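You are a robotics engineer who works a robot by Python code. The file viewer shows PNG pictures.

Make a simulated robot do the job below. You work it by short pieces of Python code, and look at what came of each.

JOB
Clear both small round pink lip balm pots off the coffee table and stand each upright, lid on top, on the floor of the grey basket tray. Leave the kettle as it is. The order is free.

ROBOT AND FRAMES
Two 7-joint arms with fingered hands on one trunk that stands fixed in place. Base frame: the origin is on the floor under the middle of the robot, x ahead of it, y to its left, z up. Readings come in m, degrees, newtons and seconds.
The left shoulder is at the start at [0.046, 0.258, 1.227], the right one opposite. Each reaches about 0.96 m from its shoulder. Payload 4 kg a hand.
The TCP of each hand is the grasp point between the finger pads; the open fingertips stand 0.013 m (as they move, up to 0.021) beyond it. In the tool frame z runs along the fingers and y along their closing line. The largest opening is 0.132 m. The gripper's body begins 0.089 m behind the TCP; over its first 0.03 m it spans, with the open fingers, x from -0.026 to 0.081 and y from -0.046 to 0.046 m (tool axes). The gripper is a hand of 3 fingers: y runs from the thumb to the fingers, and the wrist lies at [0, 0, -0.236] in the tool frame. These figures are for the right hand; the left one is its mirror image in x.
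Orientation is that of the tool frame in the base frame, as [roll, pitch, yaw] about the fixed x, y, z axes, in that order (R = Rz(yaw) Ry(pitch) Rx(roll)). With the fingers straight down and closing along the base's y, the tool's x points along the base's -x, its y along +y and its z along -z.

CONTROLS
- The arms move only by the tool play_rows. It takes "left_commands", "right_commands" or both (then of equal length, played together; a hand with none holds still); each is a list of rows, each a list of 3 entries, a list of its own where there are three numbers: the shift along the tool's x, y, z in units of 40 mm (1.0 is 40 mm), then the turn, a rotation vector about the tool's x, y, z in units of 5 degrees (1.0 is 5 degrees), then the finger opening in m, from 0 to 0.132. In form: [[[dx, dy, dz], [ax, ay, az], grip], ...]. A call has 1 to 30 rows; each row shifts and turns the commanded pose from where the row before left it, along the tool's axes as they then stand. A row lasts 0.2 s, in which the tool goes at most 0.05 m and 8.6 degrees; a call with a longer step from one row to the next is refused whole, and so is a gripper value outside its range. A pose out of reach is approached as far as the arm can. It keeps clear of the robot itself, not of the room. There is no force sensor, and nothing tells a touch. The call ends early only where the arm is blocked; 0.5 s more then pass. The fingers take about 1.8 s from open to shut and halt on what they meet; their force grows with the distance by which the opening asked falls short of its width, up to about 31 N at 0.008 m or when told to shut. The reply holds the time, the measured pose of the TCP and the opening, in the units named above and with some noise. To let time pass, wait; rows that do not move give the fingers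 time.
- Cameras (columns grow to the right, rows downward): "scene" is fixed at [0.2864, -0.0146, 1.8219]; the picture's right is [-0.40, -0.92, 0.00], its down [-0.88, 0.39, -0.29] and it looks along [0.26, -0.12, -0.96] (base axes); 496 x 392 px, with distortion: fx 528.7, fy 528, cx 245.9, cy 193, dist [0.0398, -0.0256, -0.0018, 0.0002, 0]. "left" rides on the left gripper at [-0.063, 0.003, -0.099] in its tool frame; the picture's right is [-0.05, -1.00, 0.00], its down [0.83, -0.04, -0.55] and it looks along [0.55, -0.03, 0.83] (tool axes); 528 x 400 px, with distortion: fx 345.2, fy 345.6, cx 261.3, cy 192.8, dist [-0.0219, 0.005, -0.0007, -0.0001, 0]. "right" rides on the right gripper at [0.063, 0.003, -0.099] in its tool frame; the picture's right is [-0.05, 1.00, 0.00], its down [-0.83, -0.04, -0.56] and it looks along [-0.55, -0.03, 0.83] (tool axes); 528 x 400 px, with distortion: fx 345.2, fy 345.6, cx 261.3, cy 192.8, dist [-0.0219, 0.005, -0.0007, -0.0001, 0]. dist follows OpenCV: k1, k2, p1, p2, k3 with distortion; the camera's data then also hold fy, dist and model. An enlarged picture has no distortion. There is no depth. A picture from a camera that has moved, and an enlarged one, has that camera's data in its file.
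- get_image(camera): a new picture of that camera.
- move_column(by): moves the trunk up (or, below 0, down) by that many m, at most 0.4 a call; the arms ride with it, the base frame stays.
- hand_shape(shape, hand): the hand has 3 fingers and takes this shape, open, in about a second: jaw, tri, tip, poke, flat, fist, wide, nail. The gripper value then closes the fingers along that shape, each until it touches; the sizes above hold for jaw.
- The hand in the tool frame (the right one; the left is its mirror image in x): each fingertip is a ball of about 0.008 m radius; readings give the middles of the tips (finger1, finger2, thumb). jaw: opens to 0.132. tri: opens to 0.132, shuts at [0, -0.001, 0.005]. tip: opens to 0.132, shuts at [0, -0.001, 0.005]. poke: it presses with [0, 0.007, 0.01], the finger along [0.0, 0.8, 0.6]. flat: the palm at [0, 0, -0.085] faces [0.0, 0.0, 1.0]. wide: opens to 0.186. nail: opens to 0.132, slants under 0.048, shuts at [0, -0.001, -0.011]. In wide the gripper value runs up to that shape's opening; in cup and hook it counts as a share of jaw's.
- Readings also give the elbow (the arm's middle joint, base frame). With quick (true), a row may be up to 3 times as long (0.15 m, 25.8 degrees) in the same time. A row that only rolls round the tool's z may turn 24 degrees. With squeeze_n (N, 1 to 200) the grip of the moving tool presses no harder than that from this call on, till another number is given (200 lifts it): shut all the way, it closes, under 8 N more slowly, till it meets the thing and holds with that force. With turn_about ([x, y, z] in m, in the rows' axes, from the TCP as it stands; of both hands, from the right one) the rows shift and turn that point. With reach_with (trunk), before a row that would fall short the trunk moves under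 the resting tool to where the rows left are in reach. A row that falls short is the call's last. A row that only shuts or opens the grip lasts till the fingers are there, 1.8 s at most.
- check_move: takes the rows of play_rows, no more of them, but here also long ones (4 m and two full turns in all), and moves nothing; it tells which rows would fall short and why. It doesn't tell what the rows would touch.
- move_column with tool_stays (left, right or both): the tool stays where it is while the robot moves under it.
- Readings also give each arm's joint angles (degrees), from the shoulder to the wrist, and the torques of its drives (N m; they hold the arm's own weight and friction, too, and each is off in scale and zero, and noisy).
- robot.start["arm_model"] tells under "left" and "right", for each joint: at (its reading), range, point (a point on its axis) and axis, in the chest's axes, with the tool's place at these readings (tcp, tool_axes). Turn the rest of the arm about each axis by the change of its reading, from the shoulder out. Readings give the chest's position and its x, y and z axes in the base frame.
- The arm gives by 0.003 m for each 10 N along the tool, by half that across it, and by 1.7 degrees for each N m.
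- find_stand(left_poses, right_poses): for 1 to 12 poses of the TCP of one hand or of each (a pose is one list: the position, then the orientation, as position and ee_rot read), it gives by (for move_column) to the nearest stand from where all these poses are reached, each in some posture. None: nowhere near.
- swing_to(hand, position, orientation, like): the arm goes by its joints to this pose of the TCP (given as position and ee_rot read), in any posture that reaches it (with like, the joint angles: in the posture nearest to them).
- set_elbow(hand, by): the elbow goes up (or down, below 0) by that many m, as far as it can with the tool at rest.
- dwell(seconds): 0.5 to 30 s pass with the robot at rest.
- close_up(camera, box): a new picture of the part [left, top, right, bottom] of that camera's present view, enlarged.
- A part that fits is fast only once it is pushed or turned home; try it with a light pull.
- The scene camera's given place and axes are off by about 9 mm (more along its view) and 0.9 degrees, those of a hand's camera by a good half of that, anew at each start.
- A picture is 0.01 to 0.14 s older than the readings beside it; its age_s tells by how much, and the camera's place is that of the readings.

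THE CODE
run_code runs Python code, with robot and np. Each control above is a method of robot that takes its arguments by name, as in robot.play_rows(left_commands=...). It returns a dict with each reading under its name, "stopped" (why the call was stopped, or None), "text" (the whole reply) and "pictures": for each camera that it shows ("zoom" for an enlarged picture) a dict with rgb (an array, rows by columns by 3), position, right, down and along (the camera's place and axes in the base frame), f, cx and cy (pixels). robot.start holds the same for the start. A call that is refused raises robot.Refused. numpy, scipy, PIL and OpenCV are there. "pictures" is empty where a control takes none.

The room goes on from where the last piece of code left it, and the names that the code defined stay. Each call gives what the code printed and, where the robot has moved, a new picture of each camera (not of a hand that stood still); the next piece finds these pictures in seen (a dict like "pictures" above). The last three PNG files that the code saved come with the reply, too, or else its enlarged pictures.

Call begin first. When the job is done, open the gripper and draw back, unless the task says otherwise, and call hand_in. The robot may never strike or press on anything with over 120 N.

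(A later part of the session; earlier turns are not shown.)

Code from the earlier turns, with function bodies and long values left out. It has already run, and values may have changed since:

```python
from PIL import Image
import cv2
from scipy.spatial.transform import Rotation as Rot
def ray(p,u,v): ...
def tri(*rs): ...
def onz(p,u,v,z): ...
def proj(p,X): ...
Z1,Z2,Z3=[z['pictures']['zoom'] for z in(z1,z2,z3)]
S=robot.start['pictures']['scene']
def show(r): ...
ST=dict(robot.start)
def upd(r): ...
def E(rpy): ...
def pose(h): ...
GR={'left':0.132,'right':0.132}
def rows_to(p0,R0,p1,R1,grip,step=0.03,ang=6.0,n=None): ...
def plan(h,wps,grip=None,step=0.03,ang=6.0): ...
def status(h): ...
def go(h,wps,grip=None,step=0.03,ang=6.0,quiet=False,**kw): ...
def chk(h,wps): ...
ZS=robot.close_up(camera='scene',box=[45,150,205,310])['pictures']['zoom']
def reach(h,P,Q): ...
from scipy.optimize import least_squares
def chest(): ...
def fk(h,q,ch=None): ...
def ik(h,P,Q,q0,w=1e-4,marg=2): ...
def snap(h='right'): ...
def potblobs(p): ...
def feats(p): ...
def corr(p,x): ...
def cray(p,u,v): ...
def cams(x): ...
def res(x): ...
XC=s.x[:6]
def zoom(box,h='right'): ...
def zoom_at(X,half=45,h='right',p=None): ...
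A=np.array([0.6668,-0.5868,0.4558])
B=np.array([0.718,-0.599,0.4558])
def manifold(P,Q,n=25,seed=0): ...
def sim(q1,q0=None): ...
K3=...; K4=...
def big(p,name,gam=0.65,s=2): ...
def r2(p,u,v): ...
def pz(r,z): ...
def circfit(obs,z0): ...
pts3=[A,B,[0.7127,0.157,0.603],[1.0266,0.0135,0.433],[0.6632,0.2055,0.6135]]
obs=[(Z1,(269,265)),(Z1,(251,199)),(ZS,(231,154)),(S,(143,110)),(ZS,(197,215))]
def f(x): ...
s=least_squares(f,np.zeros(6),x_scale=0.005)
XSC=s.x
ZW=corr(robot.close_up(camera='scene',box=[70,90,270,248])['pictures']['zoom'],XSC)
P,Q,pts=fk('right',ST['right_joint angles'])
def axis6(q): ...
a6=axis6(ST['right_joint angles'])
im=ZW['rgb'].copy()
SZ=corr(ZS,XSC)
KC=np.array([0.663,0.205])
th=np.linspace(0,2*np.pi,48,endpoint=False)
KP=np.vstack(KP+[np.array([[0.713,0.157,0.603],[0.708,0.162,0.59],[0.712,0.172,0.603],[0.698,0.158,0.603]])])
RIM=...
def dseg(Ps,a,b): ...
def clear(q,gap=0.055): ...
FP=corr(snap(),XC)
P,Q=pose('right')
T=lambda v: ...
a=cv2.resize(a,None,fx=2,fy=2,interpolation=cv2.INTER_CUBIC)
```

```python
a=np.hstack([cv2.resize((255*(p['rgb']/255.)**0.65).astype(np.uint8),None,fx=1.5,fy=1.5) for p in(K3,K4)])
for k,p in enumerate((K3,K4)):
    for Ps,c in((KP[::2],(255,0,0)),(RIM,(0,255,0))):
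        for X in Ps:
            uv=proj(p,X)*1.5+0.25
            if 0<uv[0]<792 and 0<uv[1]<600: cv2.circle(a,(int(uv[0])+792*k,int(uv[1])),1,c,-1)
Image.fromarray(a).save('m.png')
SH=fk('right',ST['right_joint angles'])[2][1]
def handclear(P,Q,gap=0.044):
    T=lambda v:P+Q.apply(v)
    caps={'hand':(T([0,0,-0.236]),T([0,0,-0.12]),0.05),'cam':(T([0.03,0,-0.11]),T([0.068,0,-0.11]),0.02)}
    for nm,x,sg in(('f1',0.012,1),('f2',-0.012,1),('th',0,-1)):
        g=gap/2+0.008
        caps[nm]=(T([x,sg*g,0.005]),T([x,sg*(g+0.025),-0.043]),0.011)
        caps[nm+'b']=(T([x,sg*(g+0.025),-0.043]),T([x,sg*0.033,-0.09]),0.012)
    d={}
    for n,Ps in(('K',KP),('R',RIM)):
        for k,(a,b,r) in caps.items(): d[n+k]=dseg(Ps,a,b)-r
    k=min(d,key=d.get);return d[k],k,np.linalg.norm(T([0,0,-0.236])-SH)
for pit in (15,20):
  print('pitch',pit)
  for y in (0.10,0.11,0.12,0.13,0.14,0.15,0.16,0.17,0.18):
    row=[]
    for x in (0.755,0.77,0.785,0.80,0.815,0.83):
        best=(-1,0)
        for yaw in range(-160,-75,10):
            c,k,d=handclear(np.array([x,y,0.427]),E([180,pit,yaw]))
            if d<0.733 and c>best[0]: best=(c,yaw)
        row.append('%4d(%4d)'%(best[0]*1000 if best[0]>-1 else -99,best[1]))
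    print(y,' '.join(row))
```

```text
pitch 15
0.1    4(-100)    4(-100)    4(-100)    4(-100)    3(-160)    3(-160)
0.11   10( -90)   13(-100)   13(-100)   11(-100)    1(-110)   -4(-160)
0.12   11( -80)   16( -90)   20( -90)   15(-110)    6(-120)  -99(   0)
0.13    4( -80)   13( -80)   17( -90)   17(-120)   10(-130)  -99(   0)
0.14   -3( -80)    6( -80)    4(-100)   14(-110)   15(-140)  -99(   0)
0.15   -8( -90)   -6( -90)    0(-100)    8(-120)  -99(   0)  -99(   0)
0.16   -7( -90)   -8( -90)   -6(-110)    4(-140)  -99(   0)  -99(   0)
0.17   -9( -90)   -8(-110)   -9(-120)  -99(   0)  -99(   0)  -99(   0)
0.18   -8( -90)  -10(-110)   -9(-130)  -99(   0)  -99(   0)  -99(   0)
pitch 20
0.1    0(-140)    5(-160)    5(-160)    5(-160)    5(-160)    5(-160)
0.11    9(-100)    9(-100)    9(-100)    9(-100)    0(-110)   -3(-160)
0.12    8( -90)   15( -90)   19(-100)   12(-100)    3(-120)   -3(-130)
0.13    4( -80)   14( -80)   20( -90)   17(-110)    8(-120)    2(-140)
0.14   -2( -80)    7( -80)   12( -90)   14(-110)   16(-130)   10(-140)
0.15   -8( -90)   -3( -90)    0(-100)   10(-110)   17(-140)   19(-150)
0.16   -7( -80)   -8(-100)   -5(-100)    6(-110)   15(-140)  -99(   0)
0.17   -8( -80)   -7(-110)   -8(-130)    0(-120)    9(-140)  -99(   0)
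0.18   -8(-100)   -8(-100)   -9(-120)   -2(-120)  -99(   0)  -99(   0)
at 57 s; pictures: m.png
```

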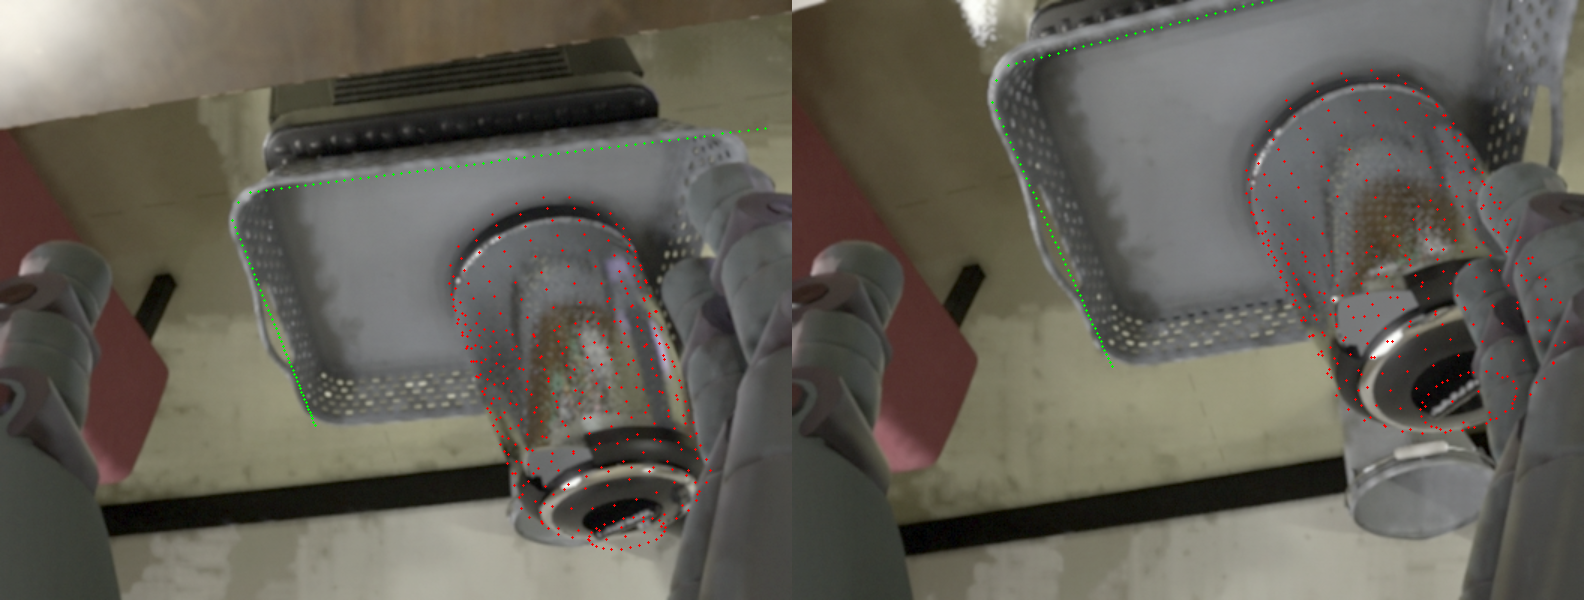

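```python
def armclear(q):
    P,Q,pts=fk('right',q);a6=axis6(q)
    # wrist as a cylinder, forearm as a capsule
    d=KP-pts[5];s=d@a6;rad=np.linalg.norm(d-np.outer(s,a6),axis=1)
    cw=np.hypot(np.maximum(0,np.maximum(-0.10-s,s-0.042)),np.maximum(0,rad-0.043)).min()
    cf=dseg(KP,pts[5]-0.062*a6,pts[4])-0.048
    return round(float(cw),3),round(float(cf),3)
for P,Qs in (([0.818,0.150,0.427],[(20,-145),(20,-135),(25,-140),(25,-125)]),([0.81,0.147,0.427],[(17,-130),(20,-125),(22,-120),(25,-120)]),([0.778,0.118,0.427],[(15,-105),(20,-105),(20,-95)]),([0.77,0.115,0.427],[(15,-100),(20,-100)])):
  for pit,yaw in Qs:
    Q=E([180,pit,yaw]);c=handclear(np.array(P),Q);out=[]
    for q0 in ([72,-21,-35,44,14,-70,-107],[82,-8,-67,51,44,-64,-92],[82,-8,-67,51,-136,64,88]):
        q,e,a=ik('right',np.array(P),Q,np.array(q0,float));out.append((q.round(0).astype(int).tolist(),round(float(e),4),armclear(q)))
    print(P,pit,yaw,round(c[0],3),c[1],round(c[2],3));[print('     ',o) for o in out]
```

```text
[0.818, 0.15, 0.427] 20 -145 0.018 Khand 0.723
      ([92, -21, -83, 26, 57, -54, -73], 0.0001, (0.0, -0.006))
      ([92, -21, -84, 25, 57, -54, -73], 0.0, (0.0, -0.006))
      ([91, -21, -34, 12, -157, 53, 82], 0.0058, (0.023, 0.088))
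[0.818, 0.15, 0.427] 20 -135 0.018 Rthb 0.725
      ([95, -21, -89, 24, 69, -52, -87], 0.0001, (0.0, 0.002))
      ([95, -21, -90, 24, 70, -52, -87], 0.0001, (0.0, 0.002))
      ([91, -21, -25, 11, -160, 54, 68], 0.0067, (0.034, 0.099))
[0.818, 0.15, 0.427] 25 -140 0.017 Rcam 0.709
      ([79, -21, -48, 34, 21, -57, -86], 0.0, (0.0, -0.003))
      ([84, -15, -68, 38, 39, -55, -78], 0.0, (0.0, -0.003))
      ([91, -16, -56, 18, -133, 49, 80], 0.0, (0.031, 0.094))
[0.818, 0.15, 0.427] 25 -125 0.012 Rthb 0.716
      ([83, -21, -47, 30, 33, -57, -106], 0.0, (0.01, 0.014))
      ([87, -16, -67, 34, 50, -54, -100], 0.0, (0.009, 0.015))
      ([91, -20, -17, 8, -157, 49, 50], 0.0001, (0.049, 0.113))
[0.81, 0.147, 0.427] 17 -130 0.015 Kf1b 0.728
      ([98, -21, -100, 24, 83, -53, -92], 0.0018, (0.006, 0.008))
      ([98, -21, -101, 24, 84, -53, -92], 0.0018, (0.006, 0.008))
      ([92, -21, -25, 11, -160, 57, 63], 0.0087, (0.037, 0.101))
[0.81, 0.147, 0.427] 20 -125 0.016 Kf1b 0.722
      ([88, -21, -62, 25, 47, -58, -103], 0.0, (0.01, 0.012))
      ([89, -19, -69, 27, 52, -57, -101], 0.0, (0.009, 0.012))
      ([92, -21, -18, 9, -162, 55, 54], 0.0038, (0.043, 0.108))
[0.81, 0.147, 0.427] 22 -120 0.015 Rthb 0.72
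      ([86, -21, -52, 27, 40, -59, -111], 0.0, (0.015, 0.018))
      ([88, -17, -67, 31, 53, -57, -107], 0.0, (0.014, 0.018))
      ([92, -21, -13, 7, -162, 53, 46], 0.0022, (0.051, 0.115))
[0.81, 0.147, 0.427] 25 -120 0.015 Rcam 0.712
      ([80, -21, -40, 33, 28, -60, -114], 0.0, (0.017, 0.021))
      ([85, -13, -66, 38, 51, -56, -105], 0.0, (0.016, 0.022))
      ([91, -16, -50, 12, -126, 51, 48], 0.0, (0.056, 0.12))
[0.778, 0.118, 0.427] 15 -105 0.013 Kf2b 0.708
      ([79, -21, -37, 36, 25, -74, -128], 0.0, (0.029, 0.032))
      ([87, -11, -68, 42, 54, -69, -117], 0.0, (0.03, 0.035))
      ([91, -13, -54, 18, -126, 64, 40], 0.0, (0.063, 0.127))
[0.778, 0.118, 0.427] 20 -105 0.013 Rthb 0.698
      ([75, -19, -34, 43, 24, -73, -130], 0.0, (0.037, 0.043))
      ([84, -7, -66, 49, 54, -66, -117], 0.0, (0.04, 0.047))
      ([88, -8, -55, 27, -123, 63, 40], 0.0, (0.075, 0.139))
[0.778, 0.118, 0.427] 20 -95 0.018 Rf1b 0.709
      ([79, -20, -34, 37, 29, -74, -142], 0.0, (0.042, 0.049))
      ([87, -9, -67, 43, 60, -67, -131], 0.0, (0.044, 0.051))
      ([90, -12, -51, 17, -122, 64, 24], 0.0, (0.082, 0.146))
[0.77, 0.115, 0.427] 15 -100 0.014 Kf2b 0.704
      ([78, -20, -36, 39, 24, -76, -133], 0.0, (0.032, 0.036))
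      ([86, -9, -68, 45, 55, -70, -122], 0.0, (0.033, 0.039))
      ([90, -11, -56, 22, -125, 66, 36], 0.0, (0.065, 0.129))
[0.77, 0.115, 0.427] 20 -100 0.015 Rthb 0.695
      ([74, -18, -34, 45, 26, -76, -135], 0.0, (0.042, 0.048))
      ([84, -5, -68, 51, 57, -67, -122], 0.0, (0.045, 0.052))
      ([87, -7, -55, 29, -122, 64, 35], 0.0, (0.078, 0.142))
at 57 s; pictures: none, as the robot has not moved
```

```python
def grip(g,n=1,h='right',**kw):
    GR[h]=g;r=upd(robot.play_rows(**{h+'_commands':[[[0,0,0],[0,0,0],g]]*n},**kw));print('gap',ST[h+'_finger_gap'],ST[h+'_fingertips']);return r
ims=[]
for sh in ('tri','tip','jaw'):
    upd(robot.hand_shape(shape=sh,hand='right'));print(sh);grip(0.036,2);ims.append(robot.get_image(camera='right')['pictures']['right']['rgb'])
Image.fromarray((255*(np.hstack(ims)/255.)**0.6).astype(np.uint8)).save('s.png')
```

```text
tri
gap 0.036 [[0.0121, 0.0243, 0.0057], [-0.0117, 0.0254, 0.0044], [-0.0005, -0.0259, 0.0041]]
tip
gap 0.0373 [[0.0125, 0.0255, 0.0054], [-0.0123, 0.025, 0.0049], [0.0003, -0.0282, 0.0042]]
jaw
gap 0.0362 [[0.0121, 0.0256, 0.005], [-0.0123, 0.0254, 0.0045], [-0.0004, -0.0273, 0.0038]]
at 67 s; pictures: scene, right, s.png
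```

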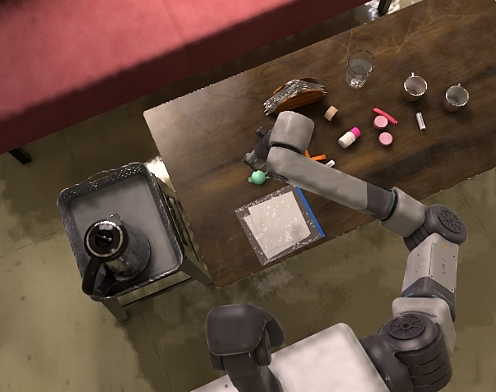

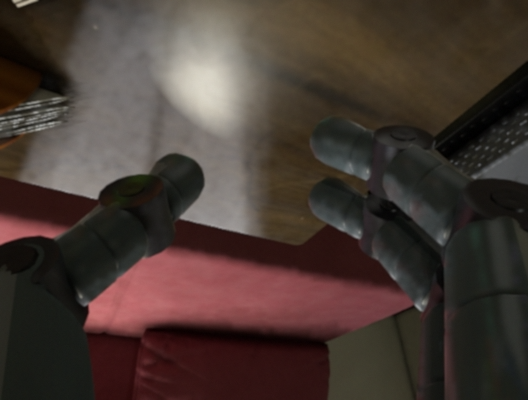

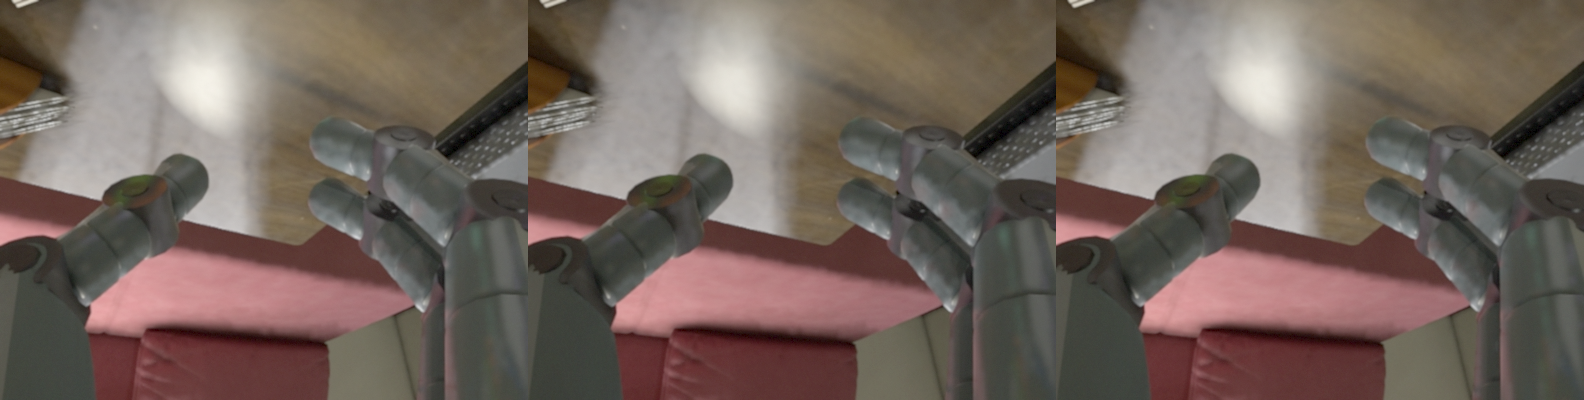

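```python
def tcp_for(C,Q):
    return np.array(C)-E(Q).apply([0,0,0.0045])
QA=[180,17,168];GA=tcp_for([A[0],A[1],0.4485],QA);print(GA)
wps=[([0.66,-0.42,0.60],[180,20,-175]),(GA+[-0.01,0,0.11],QA),(GA+[0,0,0.045],QA)]
r=chk('right',wps+[(GA,QA)])
def circle(p,C,r,a,col,s=1):
    pts=np.array([proj(p,np.array(C)+[r*np.cos(t),r*np.sin(t),0]) for t in th])*s+(s-1)/2
    for u in pts: cv2.circle(a,tuple(u.round().astype(int)),1,col,-1)
def overlay(Cs,name,half=130):
    p=zoom_at(Cs[0],half);a=(255*(p['rgb']/255.)**0.75).astype(np.uint8)
    for C in Cs: circle(p,C,0.0183,a,(0,255,0))
    P,Q=pose('right')
    for t in ST['right_fingertips']:
        X=P+Q.apply(t);print('tip',X.round(4));cv2.circle(a,tuple(proj(p,X).round().astype(int)),3,(255,255,0),-1)
    Image.fromarray(cv2.resize(a,None,fx=1.5,fy=1.5,interpolation=cv2.INTER_CUBIC)).save(name);return p
if 'every row' in r['text']:
    go('right',wps,grip=0.058);robot.dwell(seconds=0.5);OV=overlay([A,B],'o.png')
```

```text
[ 0.66551308 -0.58652646  0.45280337]
10 every row is in reach
right fingertips at the last pose, as now bent (base frame): [[0.66, -0.56, 0.445], [0.683, -0.565, 0.452], [0.66, -0.614, 0.449]]
right pos [0.6652, -0.5875, 0.4972] rot [-179.9, 16.9, 168.1] gap 0.0576 
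  q [33.0, 66.2, -12.6, 98.8, 57.1, -68.9, -63.1] elbow [0.2105, -0.5678, 0.7663] 
  tq [8.64, 14.74, 12.42, 6.22, -0.69, 0.24, -0.03]
tip [ 0.6633 -0.5491  0.4886]
tip [ 0.6862 -0.5536  0.4959]
tip [ 0.6589 -0.6248  0.494 ]
at 72 s; pictures: scene, right, o.png
```

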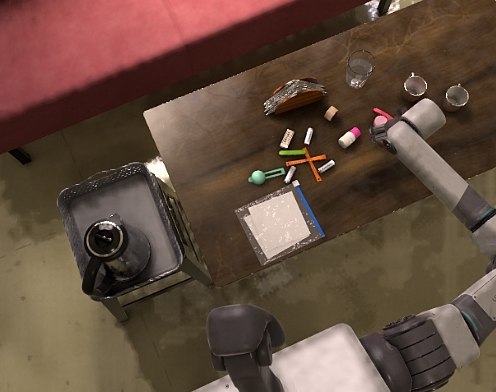

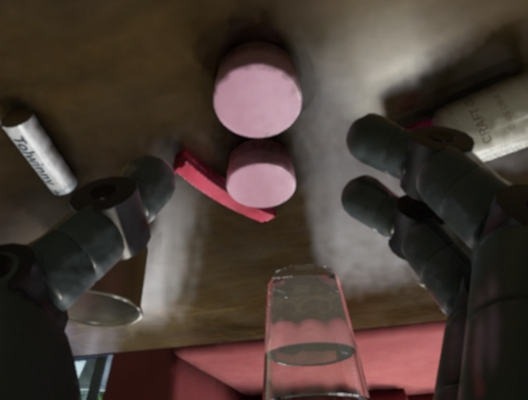

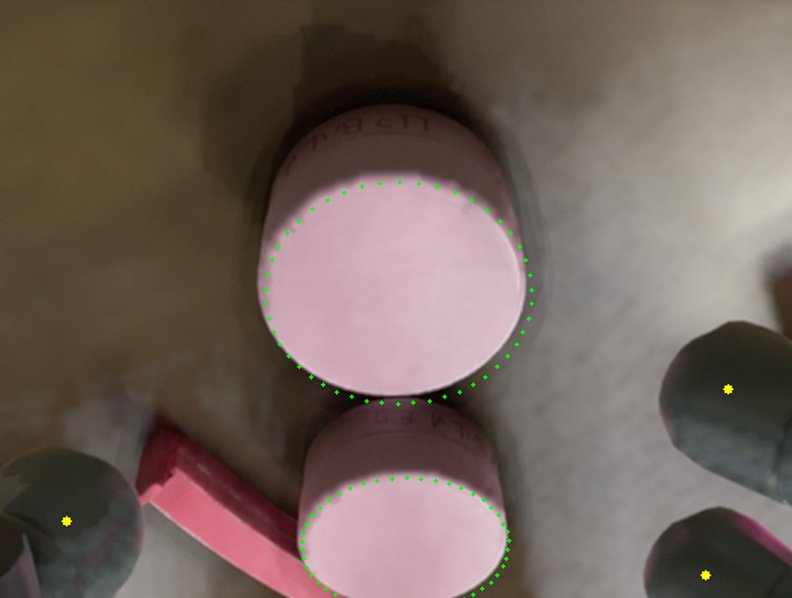

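```python
GA=GA+[-0.0005,-0.0004,0]
go('right',[(GA+[0,0,0.012],QA)],step=0.012)
go('right',[(GA,QA)],step=0.004);robot.dwell(seconds=0.5);OV=overlay([A,B],'o.png',170)
```

```text
right pos [0.6644, -0.5865, 0.4652] rot [-179.9, 16.9, 168.1] gap 0.0576 
  q [33.8, 63.4, -15.4, 95.7, 54.6, -66.4, -63.9] elbow [0.2168, -0.5561, 0.7535] 
  tq [8.76, 13.91, 11.79, 6.55, -0.77, 0.24, 0.01]
right pos [0.666, -0.5864, 0.4532] rot [180.0, 17.0, 168.1] gap 0.0576 
  q [34.4, 62.3, -16.4, 94.2, 53.7, -65.5, -64.5] elbow [0.2168, -0.5532, 0.7479] 
  tq [9.04, 13.34, 11.28, 5.92, -0.65, 0.23, -0.06]
tip [ 0.6641 -0.548   0.4447]
tip [ 0.687  -0.5525  0.452 ]
tip [ 0.6597 -0.6237  0.4499]
at 74 s; pictures: scene, right, o.png
```

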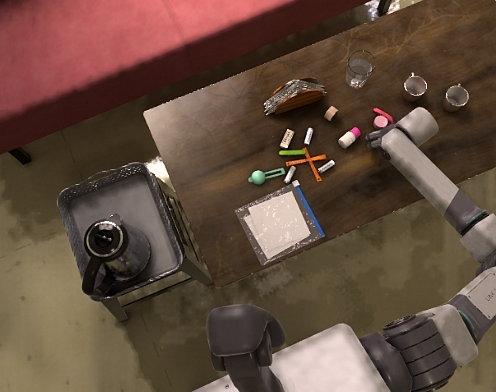

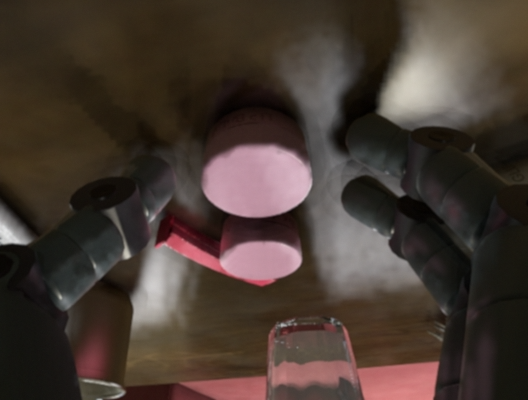

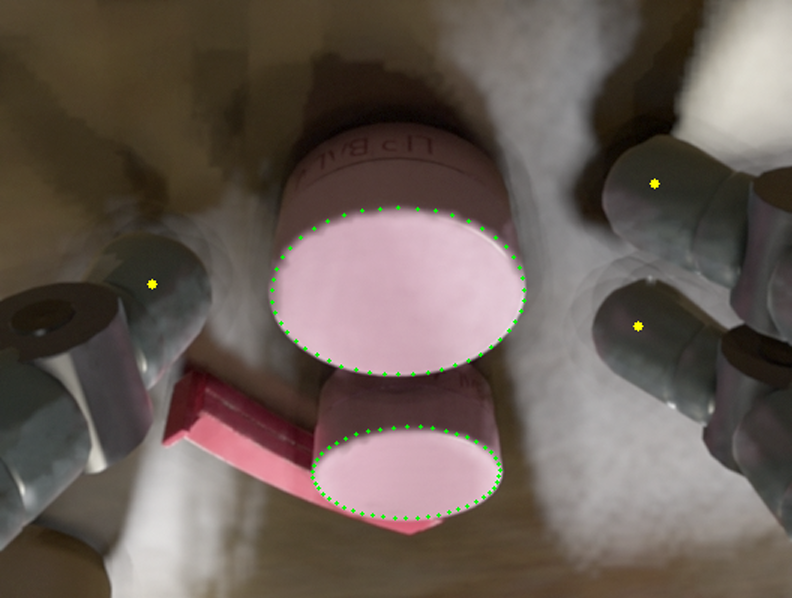

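```python
nr=onz(OV,400/1.5,208/1.5,0.4558);o,d=ray(OV,400/1.5,122/1.5);print('bottom edge',o+d*np.linalg.norm(nr[:2]-o[:2])/np.linalg.norm(d[:2]))
go('right',[(GA+[0,0,-0.0004],QA)],quiet=True)
grip(0.042,2)
grip(0.0,1,squeeze_n=10);robot.dwell(seconds=0.6)
H0=snap();status('right');GPOSE=pose('right');print(ST['right_fingertips'])
go('right',[(GA+[0,0,0.03],QA)],step=0.008);robot.dwell(seconds=0.5);H1=snap();print(ST['right_fingertips'])
Image.fromarray((255*(np.hstack([H0['rgb'],H1['rgb']])/255.)**0.7).astype(np.uint8)).resize((1584,600)).save('h.png')
```

```text
bottom edge [ 0.64942332 -0.58170965  0.43775322]
gap 0.0417 [[0.0119, 0.0269, 0.0045], [-0.0115, 0.0289, 0.0045], [0.0002, -0.0309, 0.0047]]
gap 0.0282 [[0.0116, 0.0238, 0.0052], [-0.0118, 0.022, 0.005], [-0.0004, -0.0225, 0.0036]]
right pos [0.6641, -0.587, 0.4541] rot [179.8, 17.3, 167.6] gap 0.0282 
  q [33.6, 62.5, -15.9, 94.6, 53.8, -65.0, -63.9] elbow [0.217, -0.5563, 0.7486] 
  tq [7.2, 12.96, 10.51, 4.72, -0.75, 0.01, -0.04]
[[0.0116, 0.0238, 0.0052], [-0.0118, 0.022, 0.005], [-0.0004, -0.0225, 0.0036]]
right pos [0.6652, -0.5878, 0.4817] rot [179.9, 17.1, 168.1] gap 0.0276 
  q [33.2, 65.0, -13.9, 97.2, 56.2, -67.3, -63.8] elbow [0.2145, -0.5643, 0.7616] 
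  tq [8.58, 13.94, 12.39, 6.18, -0.65, 0.21, -0.06]
[[0.0115, 0.0229, 0.0067], [-0.0118, 0.022, 0.005], [-0.0004, -0.0225, 0.0036]]
at 80 s; pictures: scene, right, h.png
```

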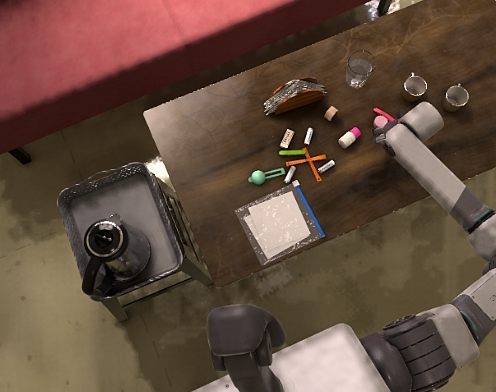

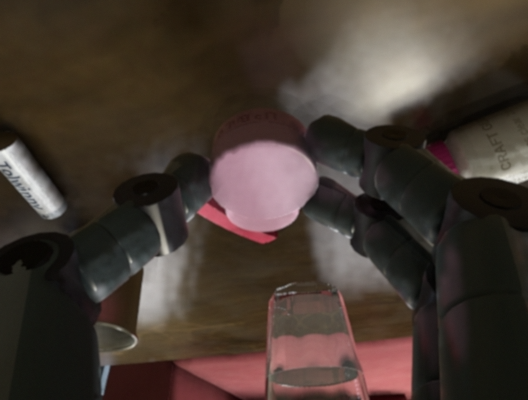

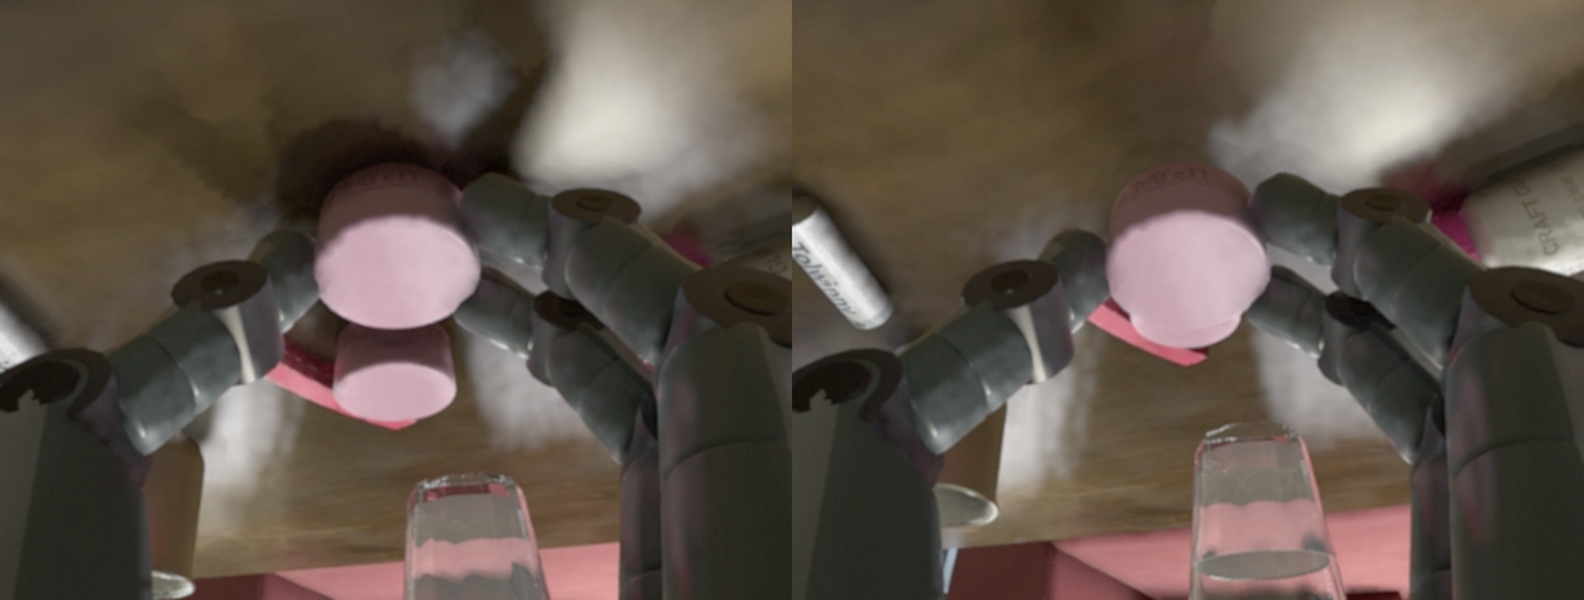

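```python
go('right',[([0.66,-0.58,0.57],QA)],step=0.02)
r=upd(robot.set_elbow(hand='right',by=-0.10));status('right')
wps=[([0.67,-0.42,0.59],[180,19,-175]),([0.73,-0.22,0.59],[180,20,-150]),([0.78,-0.04,0.57],[180,21,-122])]
r=chk('right',wps+[([0.805,0.135,0.53],[180,22,-121]),([0.809,0.146,0.427],[180,22,-121])])
if 'every row' in r['text']:
    go('right',wps,step=0.025)
```

```text
right pos [0.6612, -0.579, 0.57] rot [-179.8, 16.8, 168.2] gap 0.0276 
  q [30.0, 71.8, -4.7, 106.0, 62.5, -75.0, -60.4] elbow [0.205, -0.5809, 0.8007] 
  tq [8.87, 13.9, 12.63, 4.79, -0.72, 0.13, -0.09]
right pos [0.6611, -0.5788, 0.5704] rot [-179.9, 16.8, 168.2] gap 0.0273 
  q [35.1, 49.8, 6.3, 104.3, 46.3, -92.0, -72.0] elbow [0.2229, -0.522, 0.6961] 
  tq [8.9, 13.26, 10.04, 8.57, -0.76, 0.23, 0.0]
17 every row is in reach
right fingertips at the last pose, as now bent (base frame): [[0.787, 0.149, 0.415], [0.799, 0.167, 0.425], [0.832, 0.134, 0.422]]
right pos [0.7817, -0.0398, 0.5687] rot [-179.9, 20.9, -122.4] gap 0.0281 
  q [76.4, 15.0, -47.2, 89.2, 46.6, -89.2, -98.5] elbow [0.4304, -0.3217, 0.6913] 
  tq [16.45, -2.31, 8.9, 9.71, -0.55, 0.2, -0.06]
at 88 s; pictures: scene, right
```

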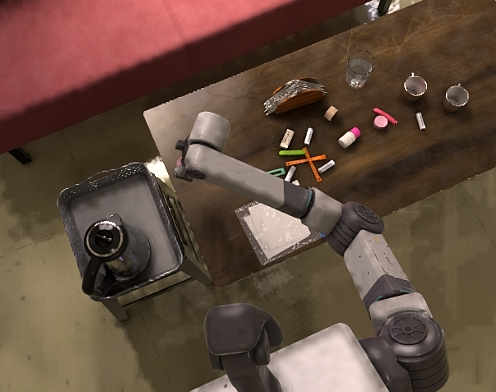

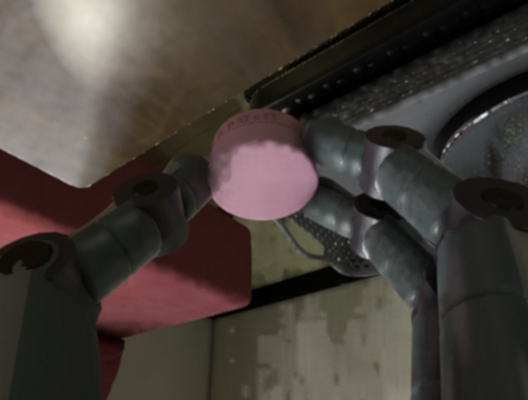

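```python
def pathclear(wps,gap=0.036):
    p,Rr=pose('right');q=np.array(ST['right_joint angles'])
    for P,Q in wps:
        P=np.array(P,float);Q=E(Q);rv=(Rr.inv()*Q).as_rotvec()
        for t in (0.33,0.66,1):
            Pt=p+(P-p)*t;Qt=Rr*Rot.from_rotvec(rv*t);q,e,a=ik('right',Pt,Qt,q,marg=0.5);c=handclear(Pt,Qt,gap)
            print(Pt.round(3),round(c[0],3),c[1],armclear(q),q.round(0),round(e,4))
        p,Rr=P,Q
Q1=[180,22,-121];P1=np.array([0.810,0.146,0.427])
wps=[([0.805,0.07,0.535],Q1),([0.810,0.135,0.505],Q1),(P1+[0,0,0.04],Q1),(P1,Q1)]
pathclear(wps)
go('right',wps[:2],step=0.015);robot.dwell(seconds=0.5)
print(handclear(*pose('right'),0.036),armclear(ST['right_joint angles']))
K5=corr(snap(),XC);big(K5,'k5.png')
ZW=corr(robot.close_up(camera='scene',box=[50,110,250,290])['pictures']['zoom'],XSC);big(ZW,'zw.png',0.8)
```

```text
[ 0.789 -0.004  0.558] 0.091 Rf2 (0.204, 0.212) [ 78.  11. -50.  84.  45. -86. -98.] 0.0
[0.797 0.033 0.546] 0.066 Rf1 (0.172, 0.18) [ 79.   6. -52.  77.  44. -83. -99.] 0.0
[0.805 0.07  0.535] 0.051 Rf1 (0.141, 0.149) [ 82.   1. -54.  69.  43. -80. -99.] 0.0
[0.807 0.091 0.525] 0.047 Rth (0.12, 0.128) [ 82.  -2. -55.  65.  43. -77. -99.] 0.0
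[0.808 0.113 0.515] 0.048 Rth (0.1, 0.108) [ 84.  -6. -56.  59.  43. -75. -99.] 0.0
[0.81  0.135 0.505] 0.038 Kf1b (0.082, 0.088) [  85.  -10.  -57.   53.   43.  -72. -100.] 0.0
[0.81  0.139 0.492] 0.035 Kf1b (0.069, 0.076) [  85.  -11.  -58.   50.   43.  -70. -100.] 0.0
[0.81  0.142 0.48 ] 0.031 Kf1b (0.057, 0.064) [  85.  -12.  -59.   47.   43.  -68. -101.] 0.0
[0.81  0.146 0.467] 0.027 Kf1b (0.044, 0.051) [  85.  -14.  -59.   43.   44.  -65. -102.] 0.0
[0.81  0.146 0.454] 0.025 Rth (0.034, 0.04) [  85.  -15.  -60.   40.   44.  -63. -103.] 0.0
[0.81  0.146 0.441] 0.02 Rthb (0.025, 0.029) [  86.  -16.  -60.   36.   45.  -61. -105.] 0.0
[0.81  0.146 0.427] 0.019 Rthb (0.014, 0.018) [  86.  -18.  -61.   31.   46.  -58. -107.] 0.0
right pos [0.8095, 0.1342, 0.5048] rot [179.9, 22.0, -121.0] gap 0.028 
  q [85.3, -9.9, -57.4, 52.6, 42.8, -72.1, -99.6] elbow [0.4549, -0.174, 0.7317] 
  tq [17.4, -7.35, 5.48, 9.96, -0.67, 0.35, -0.01]
(np.float64(0.038248883268095904), 'Kf1b', np.float64(0.6879322637547604)) (0.082, 0.089)
at 92 s; pictures: scene, right, k5.png, zw.png
```

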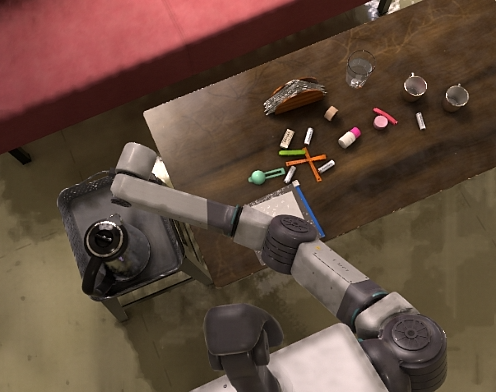

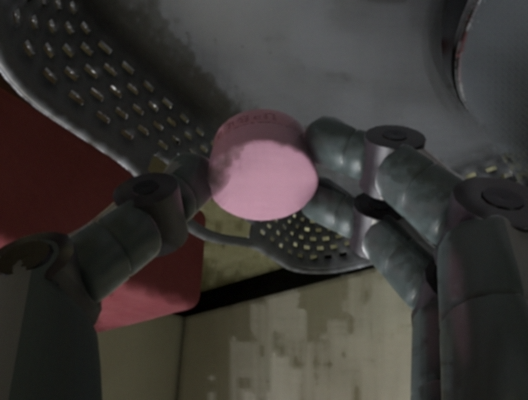

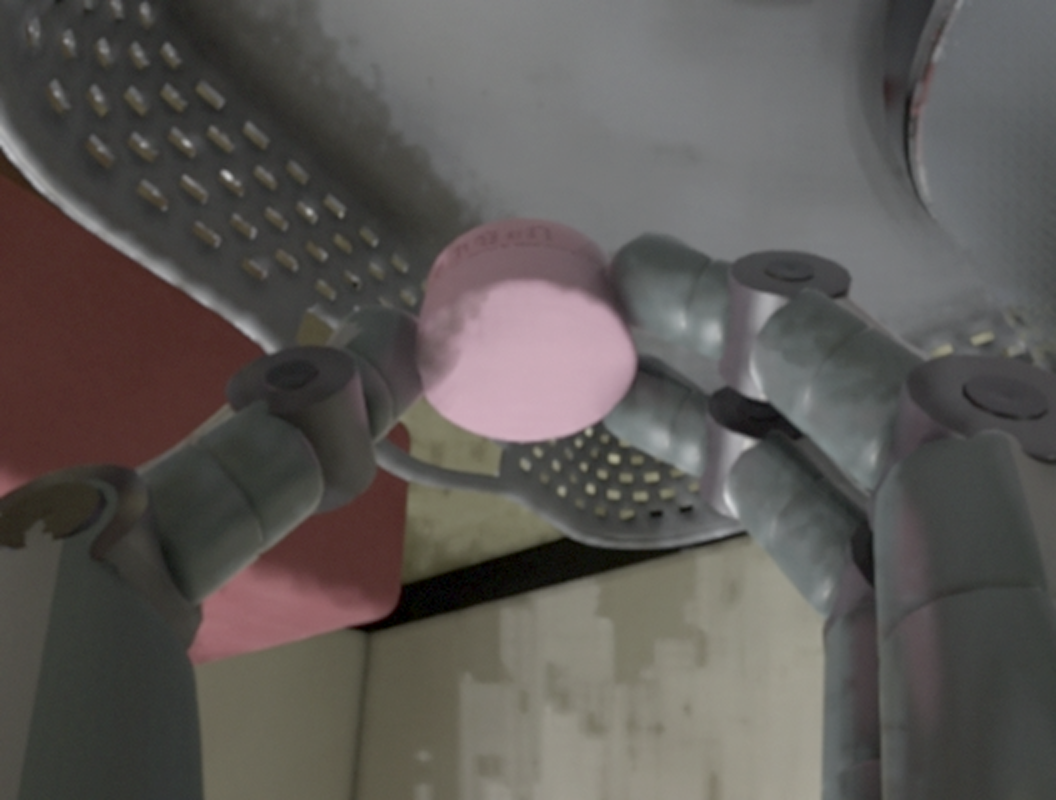

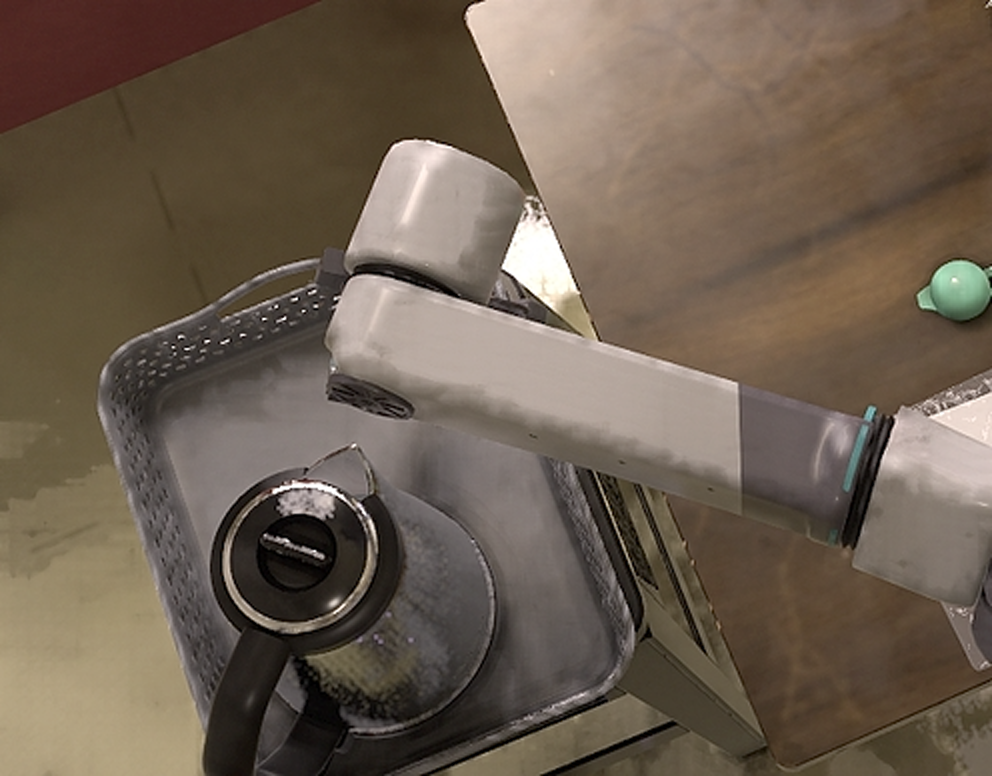

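```python
def avg(n=4):
    ps=[snap() for i in range(n)];p=dict(ps[-1]);p['f32']=np.mean([x['rgb'].astype(np.float32) for x in ps],0)
    p['position']=np.mean([x['position'] for x in ps],0);return corr(p,XC)
K5=avg()
go('right',[(P1+[0,0,0.035],Q1)],step=0.01);robot.dwell(seconds=0.5);K6=avg()
print(handclear(*pose('right'),0.036),armclear(ST['right_joint angles']))
def ortho(p,z,xs,ys):
    X,Y=np.meshgrid(xs,ys);W=np.stack([X,Y,np.full_like(X,z)],-1).reshape(-1,3)-p['position']
    c=W@np.array([p['right'],p['down'],p['along']]).T
    K=np.array([[p['f'],0,p['cx']],[0,p.get('fy',p['f']),p['cy']],[0,0,1]])
    uv=cv2.projectPoints(c,np.zeros(3),np.zeros(3),K,np.array(p.get('dist',np.zeros(5))))[0].reshape(len(ys),len(xs),2).astype(np.float32)
    im=p['f32'] if 'f32' in p else p['rgb'].astype(np.float32)
    return cv2.remap(im,uv[...,0],uv[...,1],cv2.INTER_CUBIC)
xs=np.arange(0.72,0.88,0.0005);ys=np.arange(0.08,0.28,0.0005)
o=[]
for p in(K3,K4,K5,K6):
    g=ortho(p,0.41,xs,ys).mean(2);hp=cv2.GaussianBlur(g,(0,0),1.5)-cv2.GaussianBlur(g,(0,0),12);o.append(np.clip(128+hp*22,0,255))
Image.fromarray(np.hstack(o).astype(np.uint8)).save('or.png')
```

```text
right pos [0.8096, 0.1454, 0.4629] rot [179.9, 22.0, -121.0] gap 0.028 
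  q [85.6, -14.4, -59.0, 41.7, 43.5, -65.1, -102.5] elbow [0.4462, -0.1475, 0.7369] 
  tq [17.75, -6.9, 4.96, 10.63, -0.69, 0.26, -0.01]
(np.float64(0.026934779187056907), 'Kf1b', np.float64(0.705570718331057)) (0.041, 0.048)
at 94 s; pictures: scene, right, or.png
```

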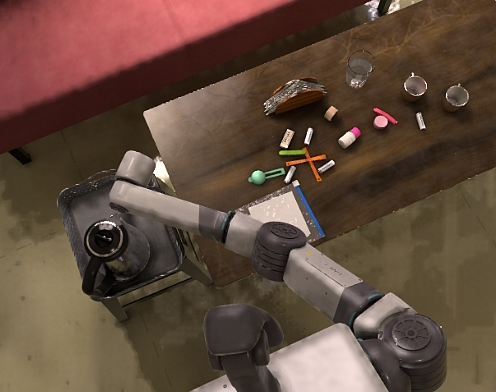

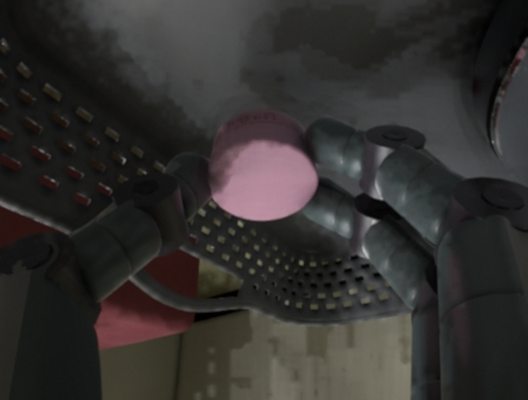

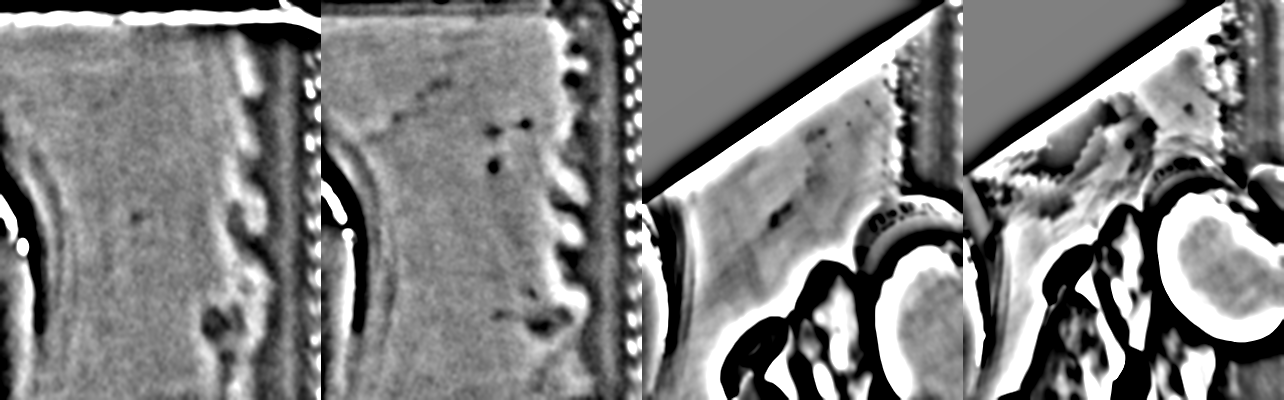

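```python
def potsig(p):
    g=cv2.GaussianBlur(p['rgb'].astype(np.float32),(0,0),1);r=(g[...,0]-g[...,1])/(g.sum(2)+10)
    m=(r[90:235,195:335]>0.035).astype(np.uint8);m=cv2.morphologyEx(m,cv2.MORPH_OPEN,np.ones((7,7),np.uint8))
    n,lab,st,c=cv2.connectedComponentsWithStats(m);i=lab[170-90,262-195];return (c[i]+[195,90]).round(1).tolist(),int(st[i,4])
def down(dz,n=1):
    p,Rr=pose('right');d=Rr.inv().apply([0,0,-dz/n])/0.04
    return upd(robot.play_rows(right_commands=[[d.tolist(),[0,0,0],GR['right']]]*n))
def line(tag):
    ps=[];tq=[];ft=[];ro=[]
    for i in range(3):
        p=snap();ps.append(p['tcp']);tq.append(ST['right_joint torques']);ft.append(ST['right_fingertips']);ro.append(ST['right_ee_rot'][1])
    print(tag,np.mean(ps,0).round(4),round(np.mean(ro),2),np.mean(tq,0).round(2),np.mean(ft,0)[:,2].round(4),potsig(p));return np.mean(tq,0),p
go('right',[(P1+[0,0,0.017],Q1)],step=0.006);t0,p=line('start')
print(handclear(*pose('right'),0.036),armclear(ST['right_joint angles']))
for i in range(5):
    down(0.002);t,p=line(i)
    if t[0]<t0[0]-1.5: print('touch?');break
big(p,'k.png');ZW=corr(robot.close_up(camera='scene',box=[60,130,200,260])['pictures']['zoom'],XSC);big(ZW,'zw.png',0.8)
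```

```text
right pos [0.8112, 0.1471, 0.4447] rot [-180.0, 22.0, -121.0] gap 0.028 
  q [86.3, -16.8, -59.6, 35.3, 44.6, -61.6, -104.8] elbow [0.4472, -0.1302, 0.7434] 
  tq [17.34, -6.86, 4.37, 10.37, -0.64, 0.27, 0.03]
start [0.8112 0.1471 0.4447] 22.0 [17.34 -6.86  4.37 10.37 -0.64  0.27  0.03] [0.0057 0.005  0.0036] ([259.8, 160.1], 12028)
(np.float64(0.020857034820282932), 'Rthb', np.float64(0.7135516203654957)) (0.027, 0.032)
0 [0.8103 0.1462 0.4427] 22.0 [ 1.785e+01 -7.450e+00  4.540e+00  9.920e+00 -6.000e-01  2.800e-01
  1.000e-02] [0.0057 0.005  0.0036] ([259.5, 157.3], 12639)
1 [0.8105 0.1467 0.44  ] 22.0 [17.74 -7.57  4.59  9.64 -0.6   0.31 -0.06] [0.0057 0.005  0.0036] ([259.3, 156.2], 12995)
2 [0.8115 0.1464 0.4383] 22.0 [17.17 -7.43  3.97  9.49 -0.47  0.19 -0.06] [0.0057 0.005  0.0036] ([259.0, 155.9], 13136)
3 [0.8111 0.1462 0.4375] 22.0 [16.23 -6.37  3.88  8.14 -0.58  0.02 -0.04] [0.0048 0.005  0.0036] ([258.0, 155.9], 13336)
4 [0.811  0.1467 0.4359] 21.8 [14.49 -5.44  3.17  7.14 -0.58 -0.17 -0.05] [0.005  0.0051 0.0036] ([257.7, 156.1], 13288)
touch?
at 101 s; pictures: scene, right, k.png, zw.png
```

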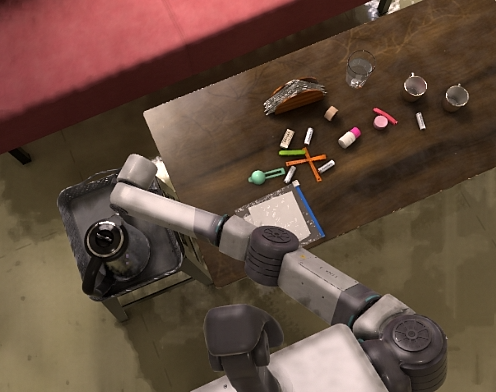

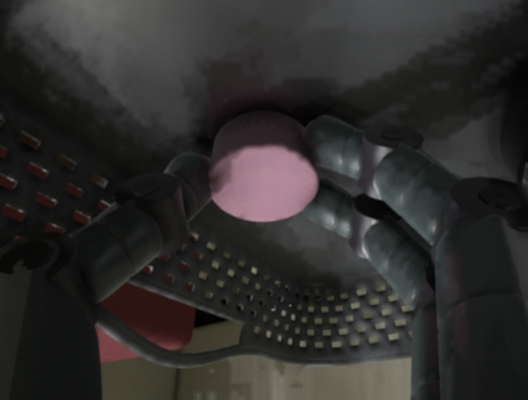

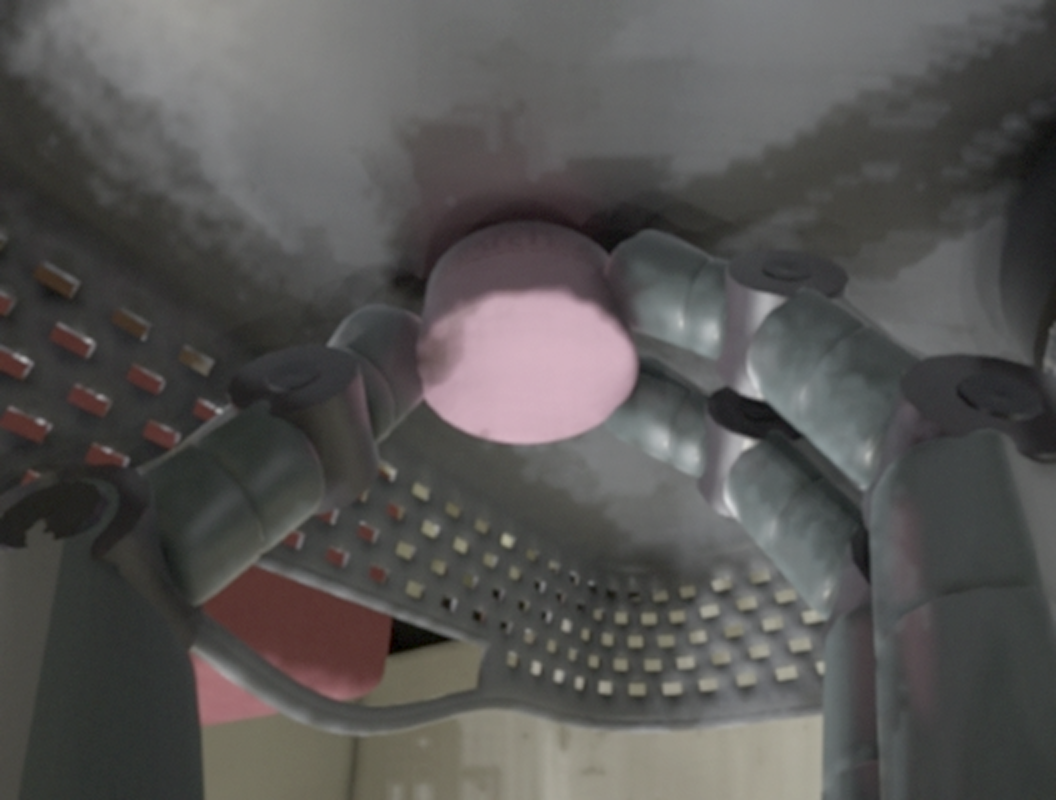

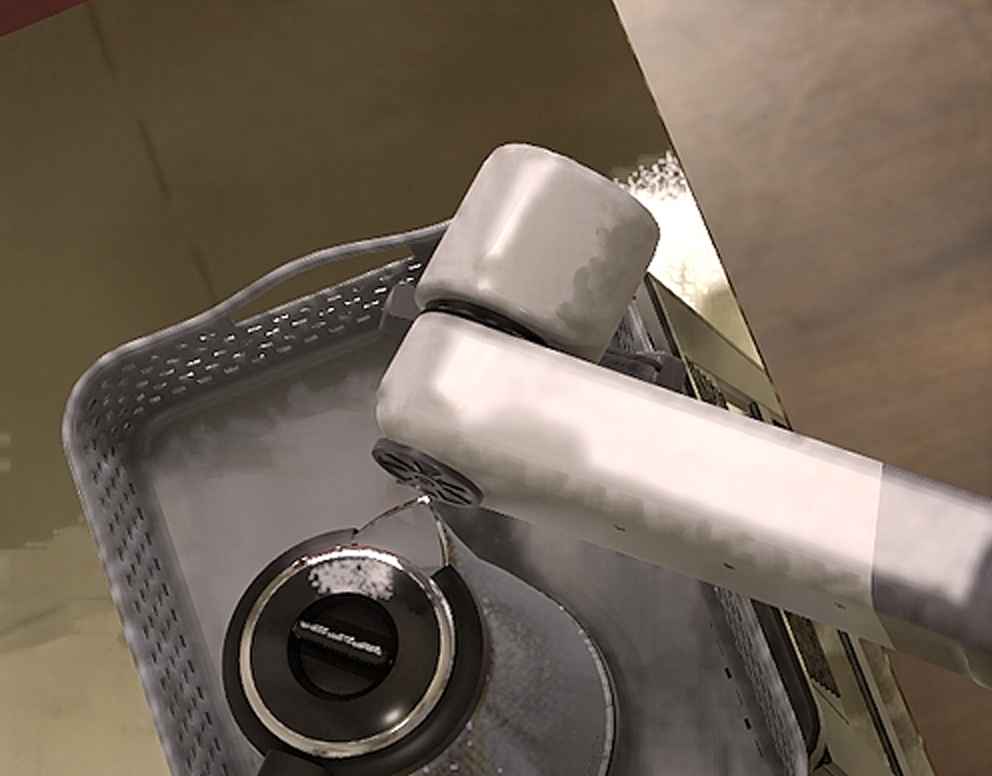

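```python
down(-0.001)
grip(0.034,2);grip(0.044,2);robot.dwell(seconds=0.5);p=snap();big(p,'k.png');status('right')
p0,_=pose('right')
go('right',[(p0+[0,0,0.028],Q1)],step=0.007)
go('right',[([0.810,0.13,0.51],Q1),([0.80,0.07,0.54],[180,15,-118])],step=0.015)
robot.dwell(seconds=0.5);K7=corr(snap(),XC)
```

```text
gap 0.0325 [[0.0113, 0.0241, 0.0052], [-0.0117, 0.0255, 0.005], [0.0, -0.0262, 0.0041]]
gap 0.0438 [[0.012, 0.0329, 0.0053], [-0.0125, 0.0304, 0.0055], [-0.0005, -0.0316, 0.0046]]
right pos [0.8111, 0.1464, 0.436] rot [179.7, 21.8, -121.0] gap 0.0438 
  q [86.7, -17.9, -59.6, 32.4, 45.5, -60.2, -106.1] elbow [0.4466, -0.1296, 0.7481] 
  tq [15.04, -6.72, 3.43, 8.03, -0.46, 0.03, -0.1]
right pos [0.8094, 0.1479, 0.4615] rot [-180.0, 21.9, -121.0] gap 0.0421 
  q [85.5, -14.7, -58.7, 41.4, 43.1, -65.0, -102.7] elbow [0.4478, -0.1444, 0.7367] 
  tq [16.68, -6.6, 4.53, 10.67, -0.68, 0.32, -0.01]
right pos [0.8011, 0.0685, 0.5417] rot [-179.5, 15.2, -118.0] gap 0.0421 
  q [85.4, -2.7, -54.7, 64.3, 43.9, -85.9, -101.6] elbow [0.4653, -0.2185, 0.7267] 
  tq [17.56, -4.8, 7.28, 10.06, -0.61, 0.17, -0.01]
at 109 s; pictures: scene, right, k.png
```

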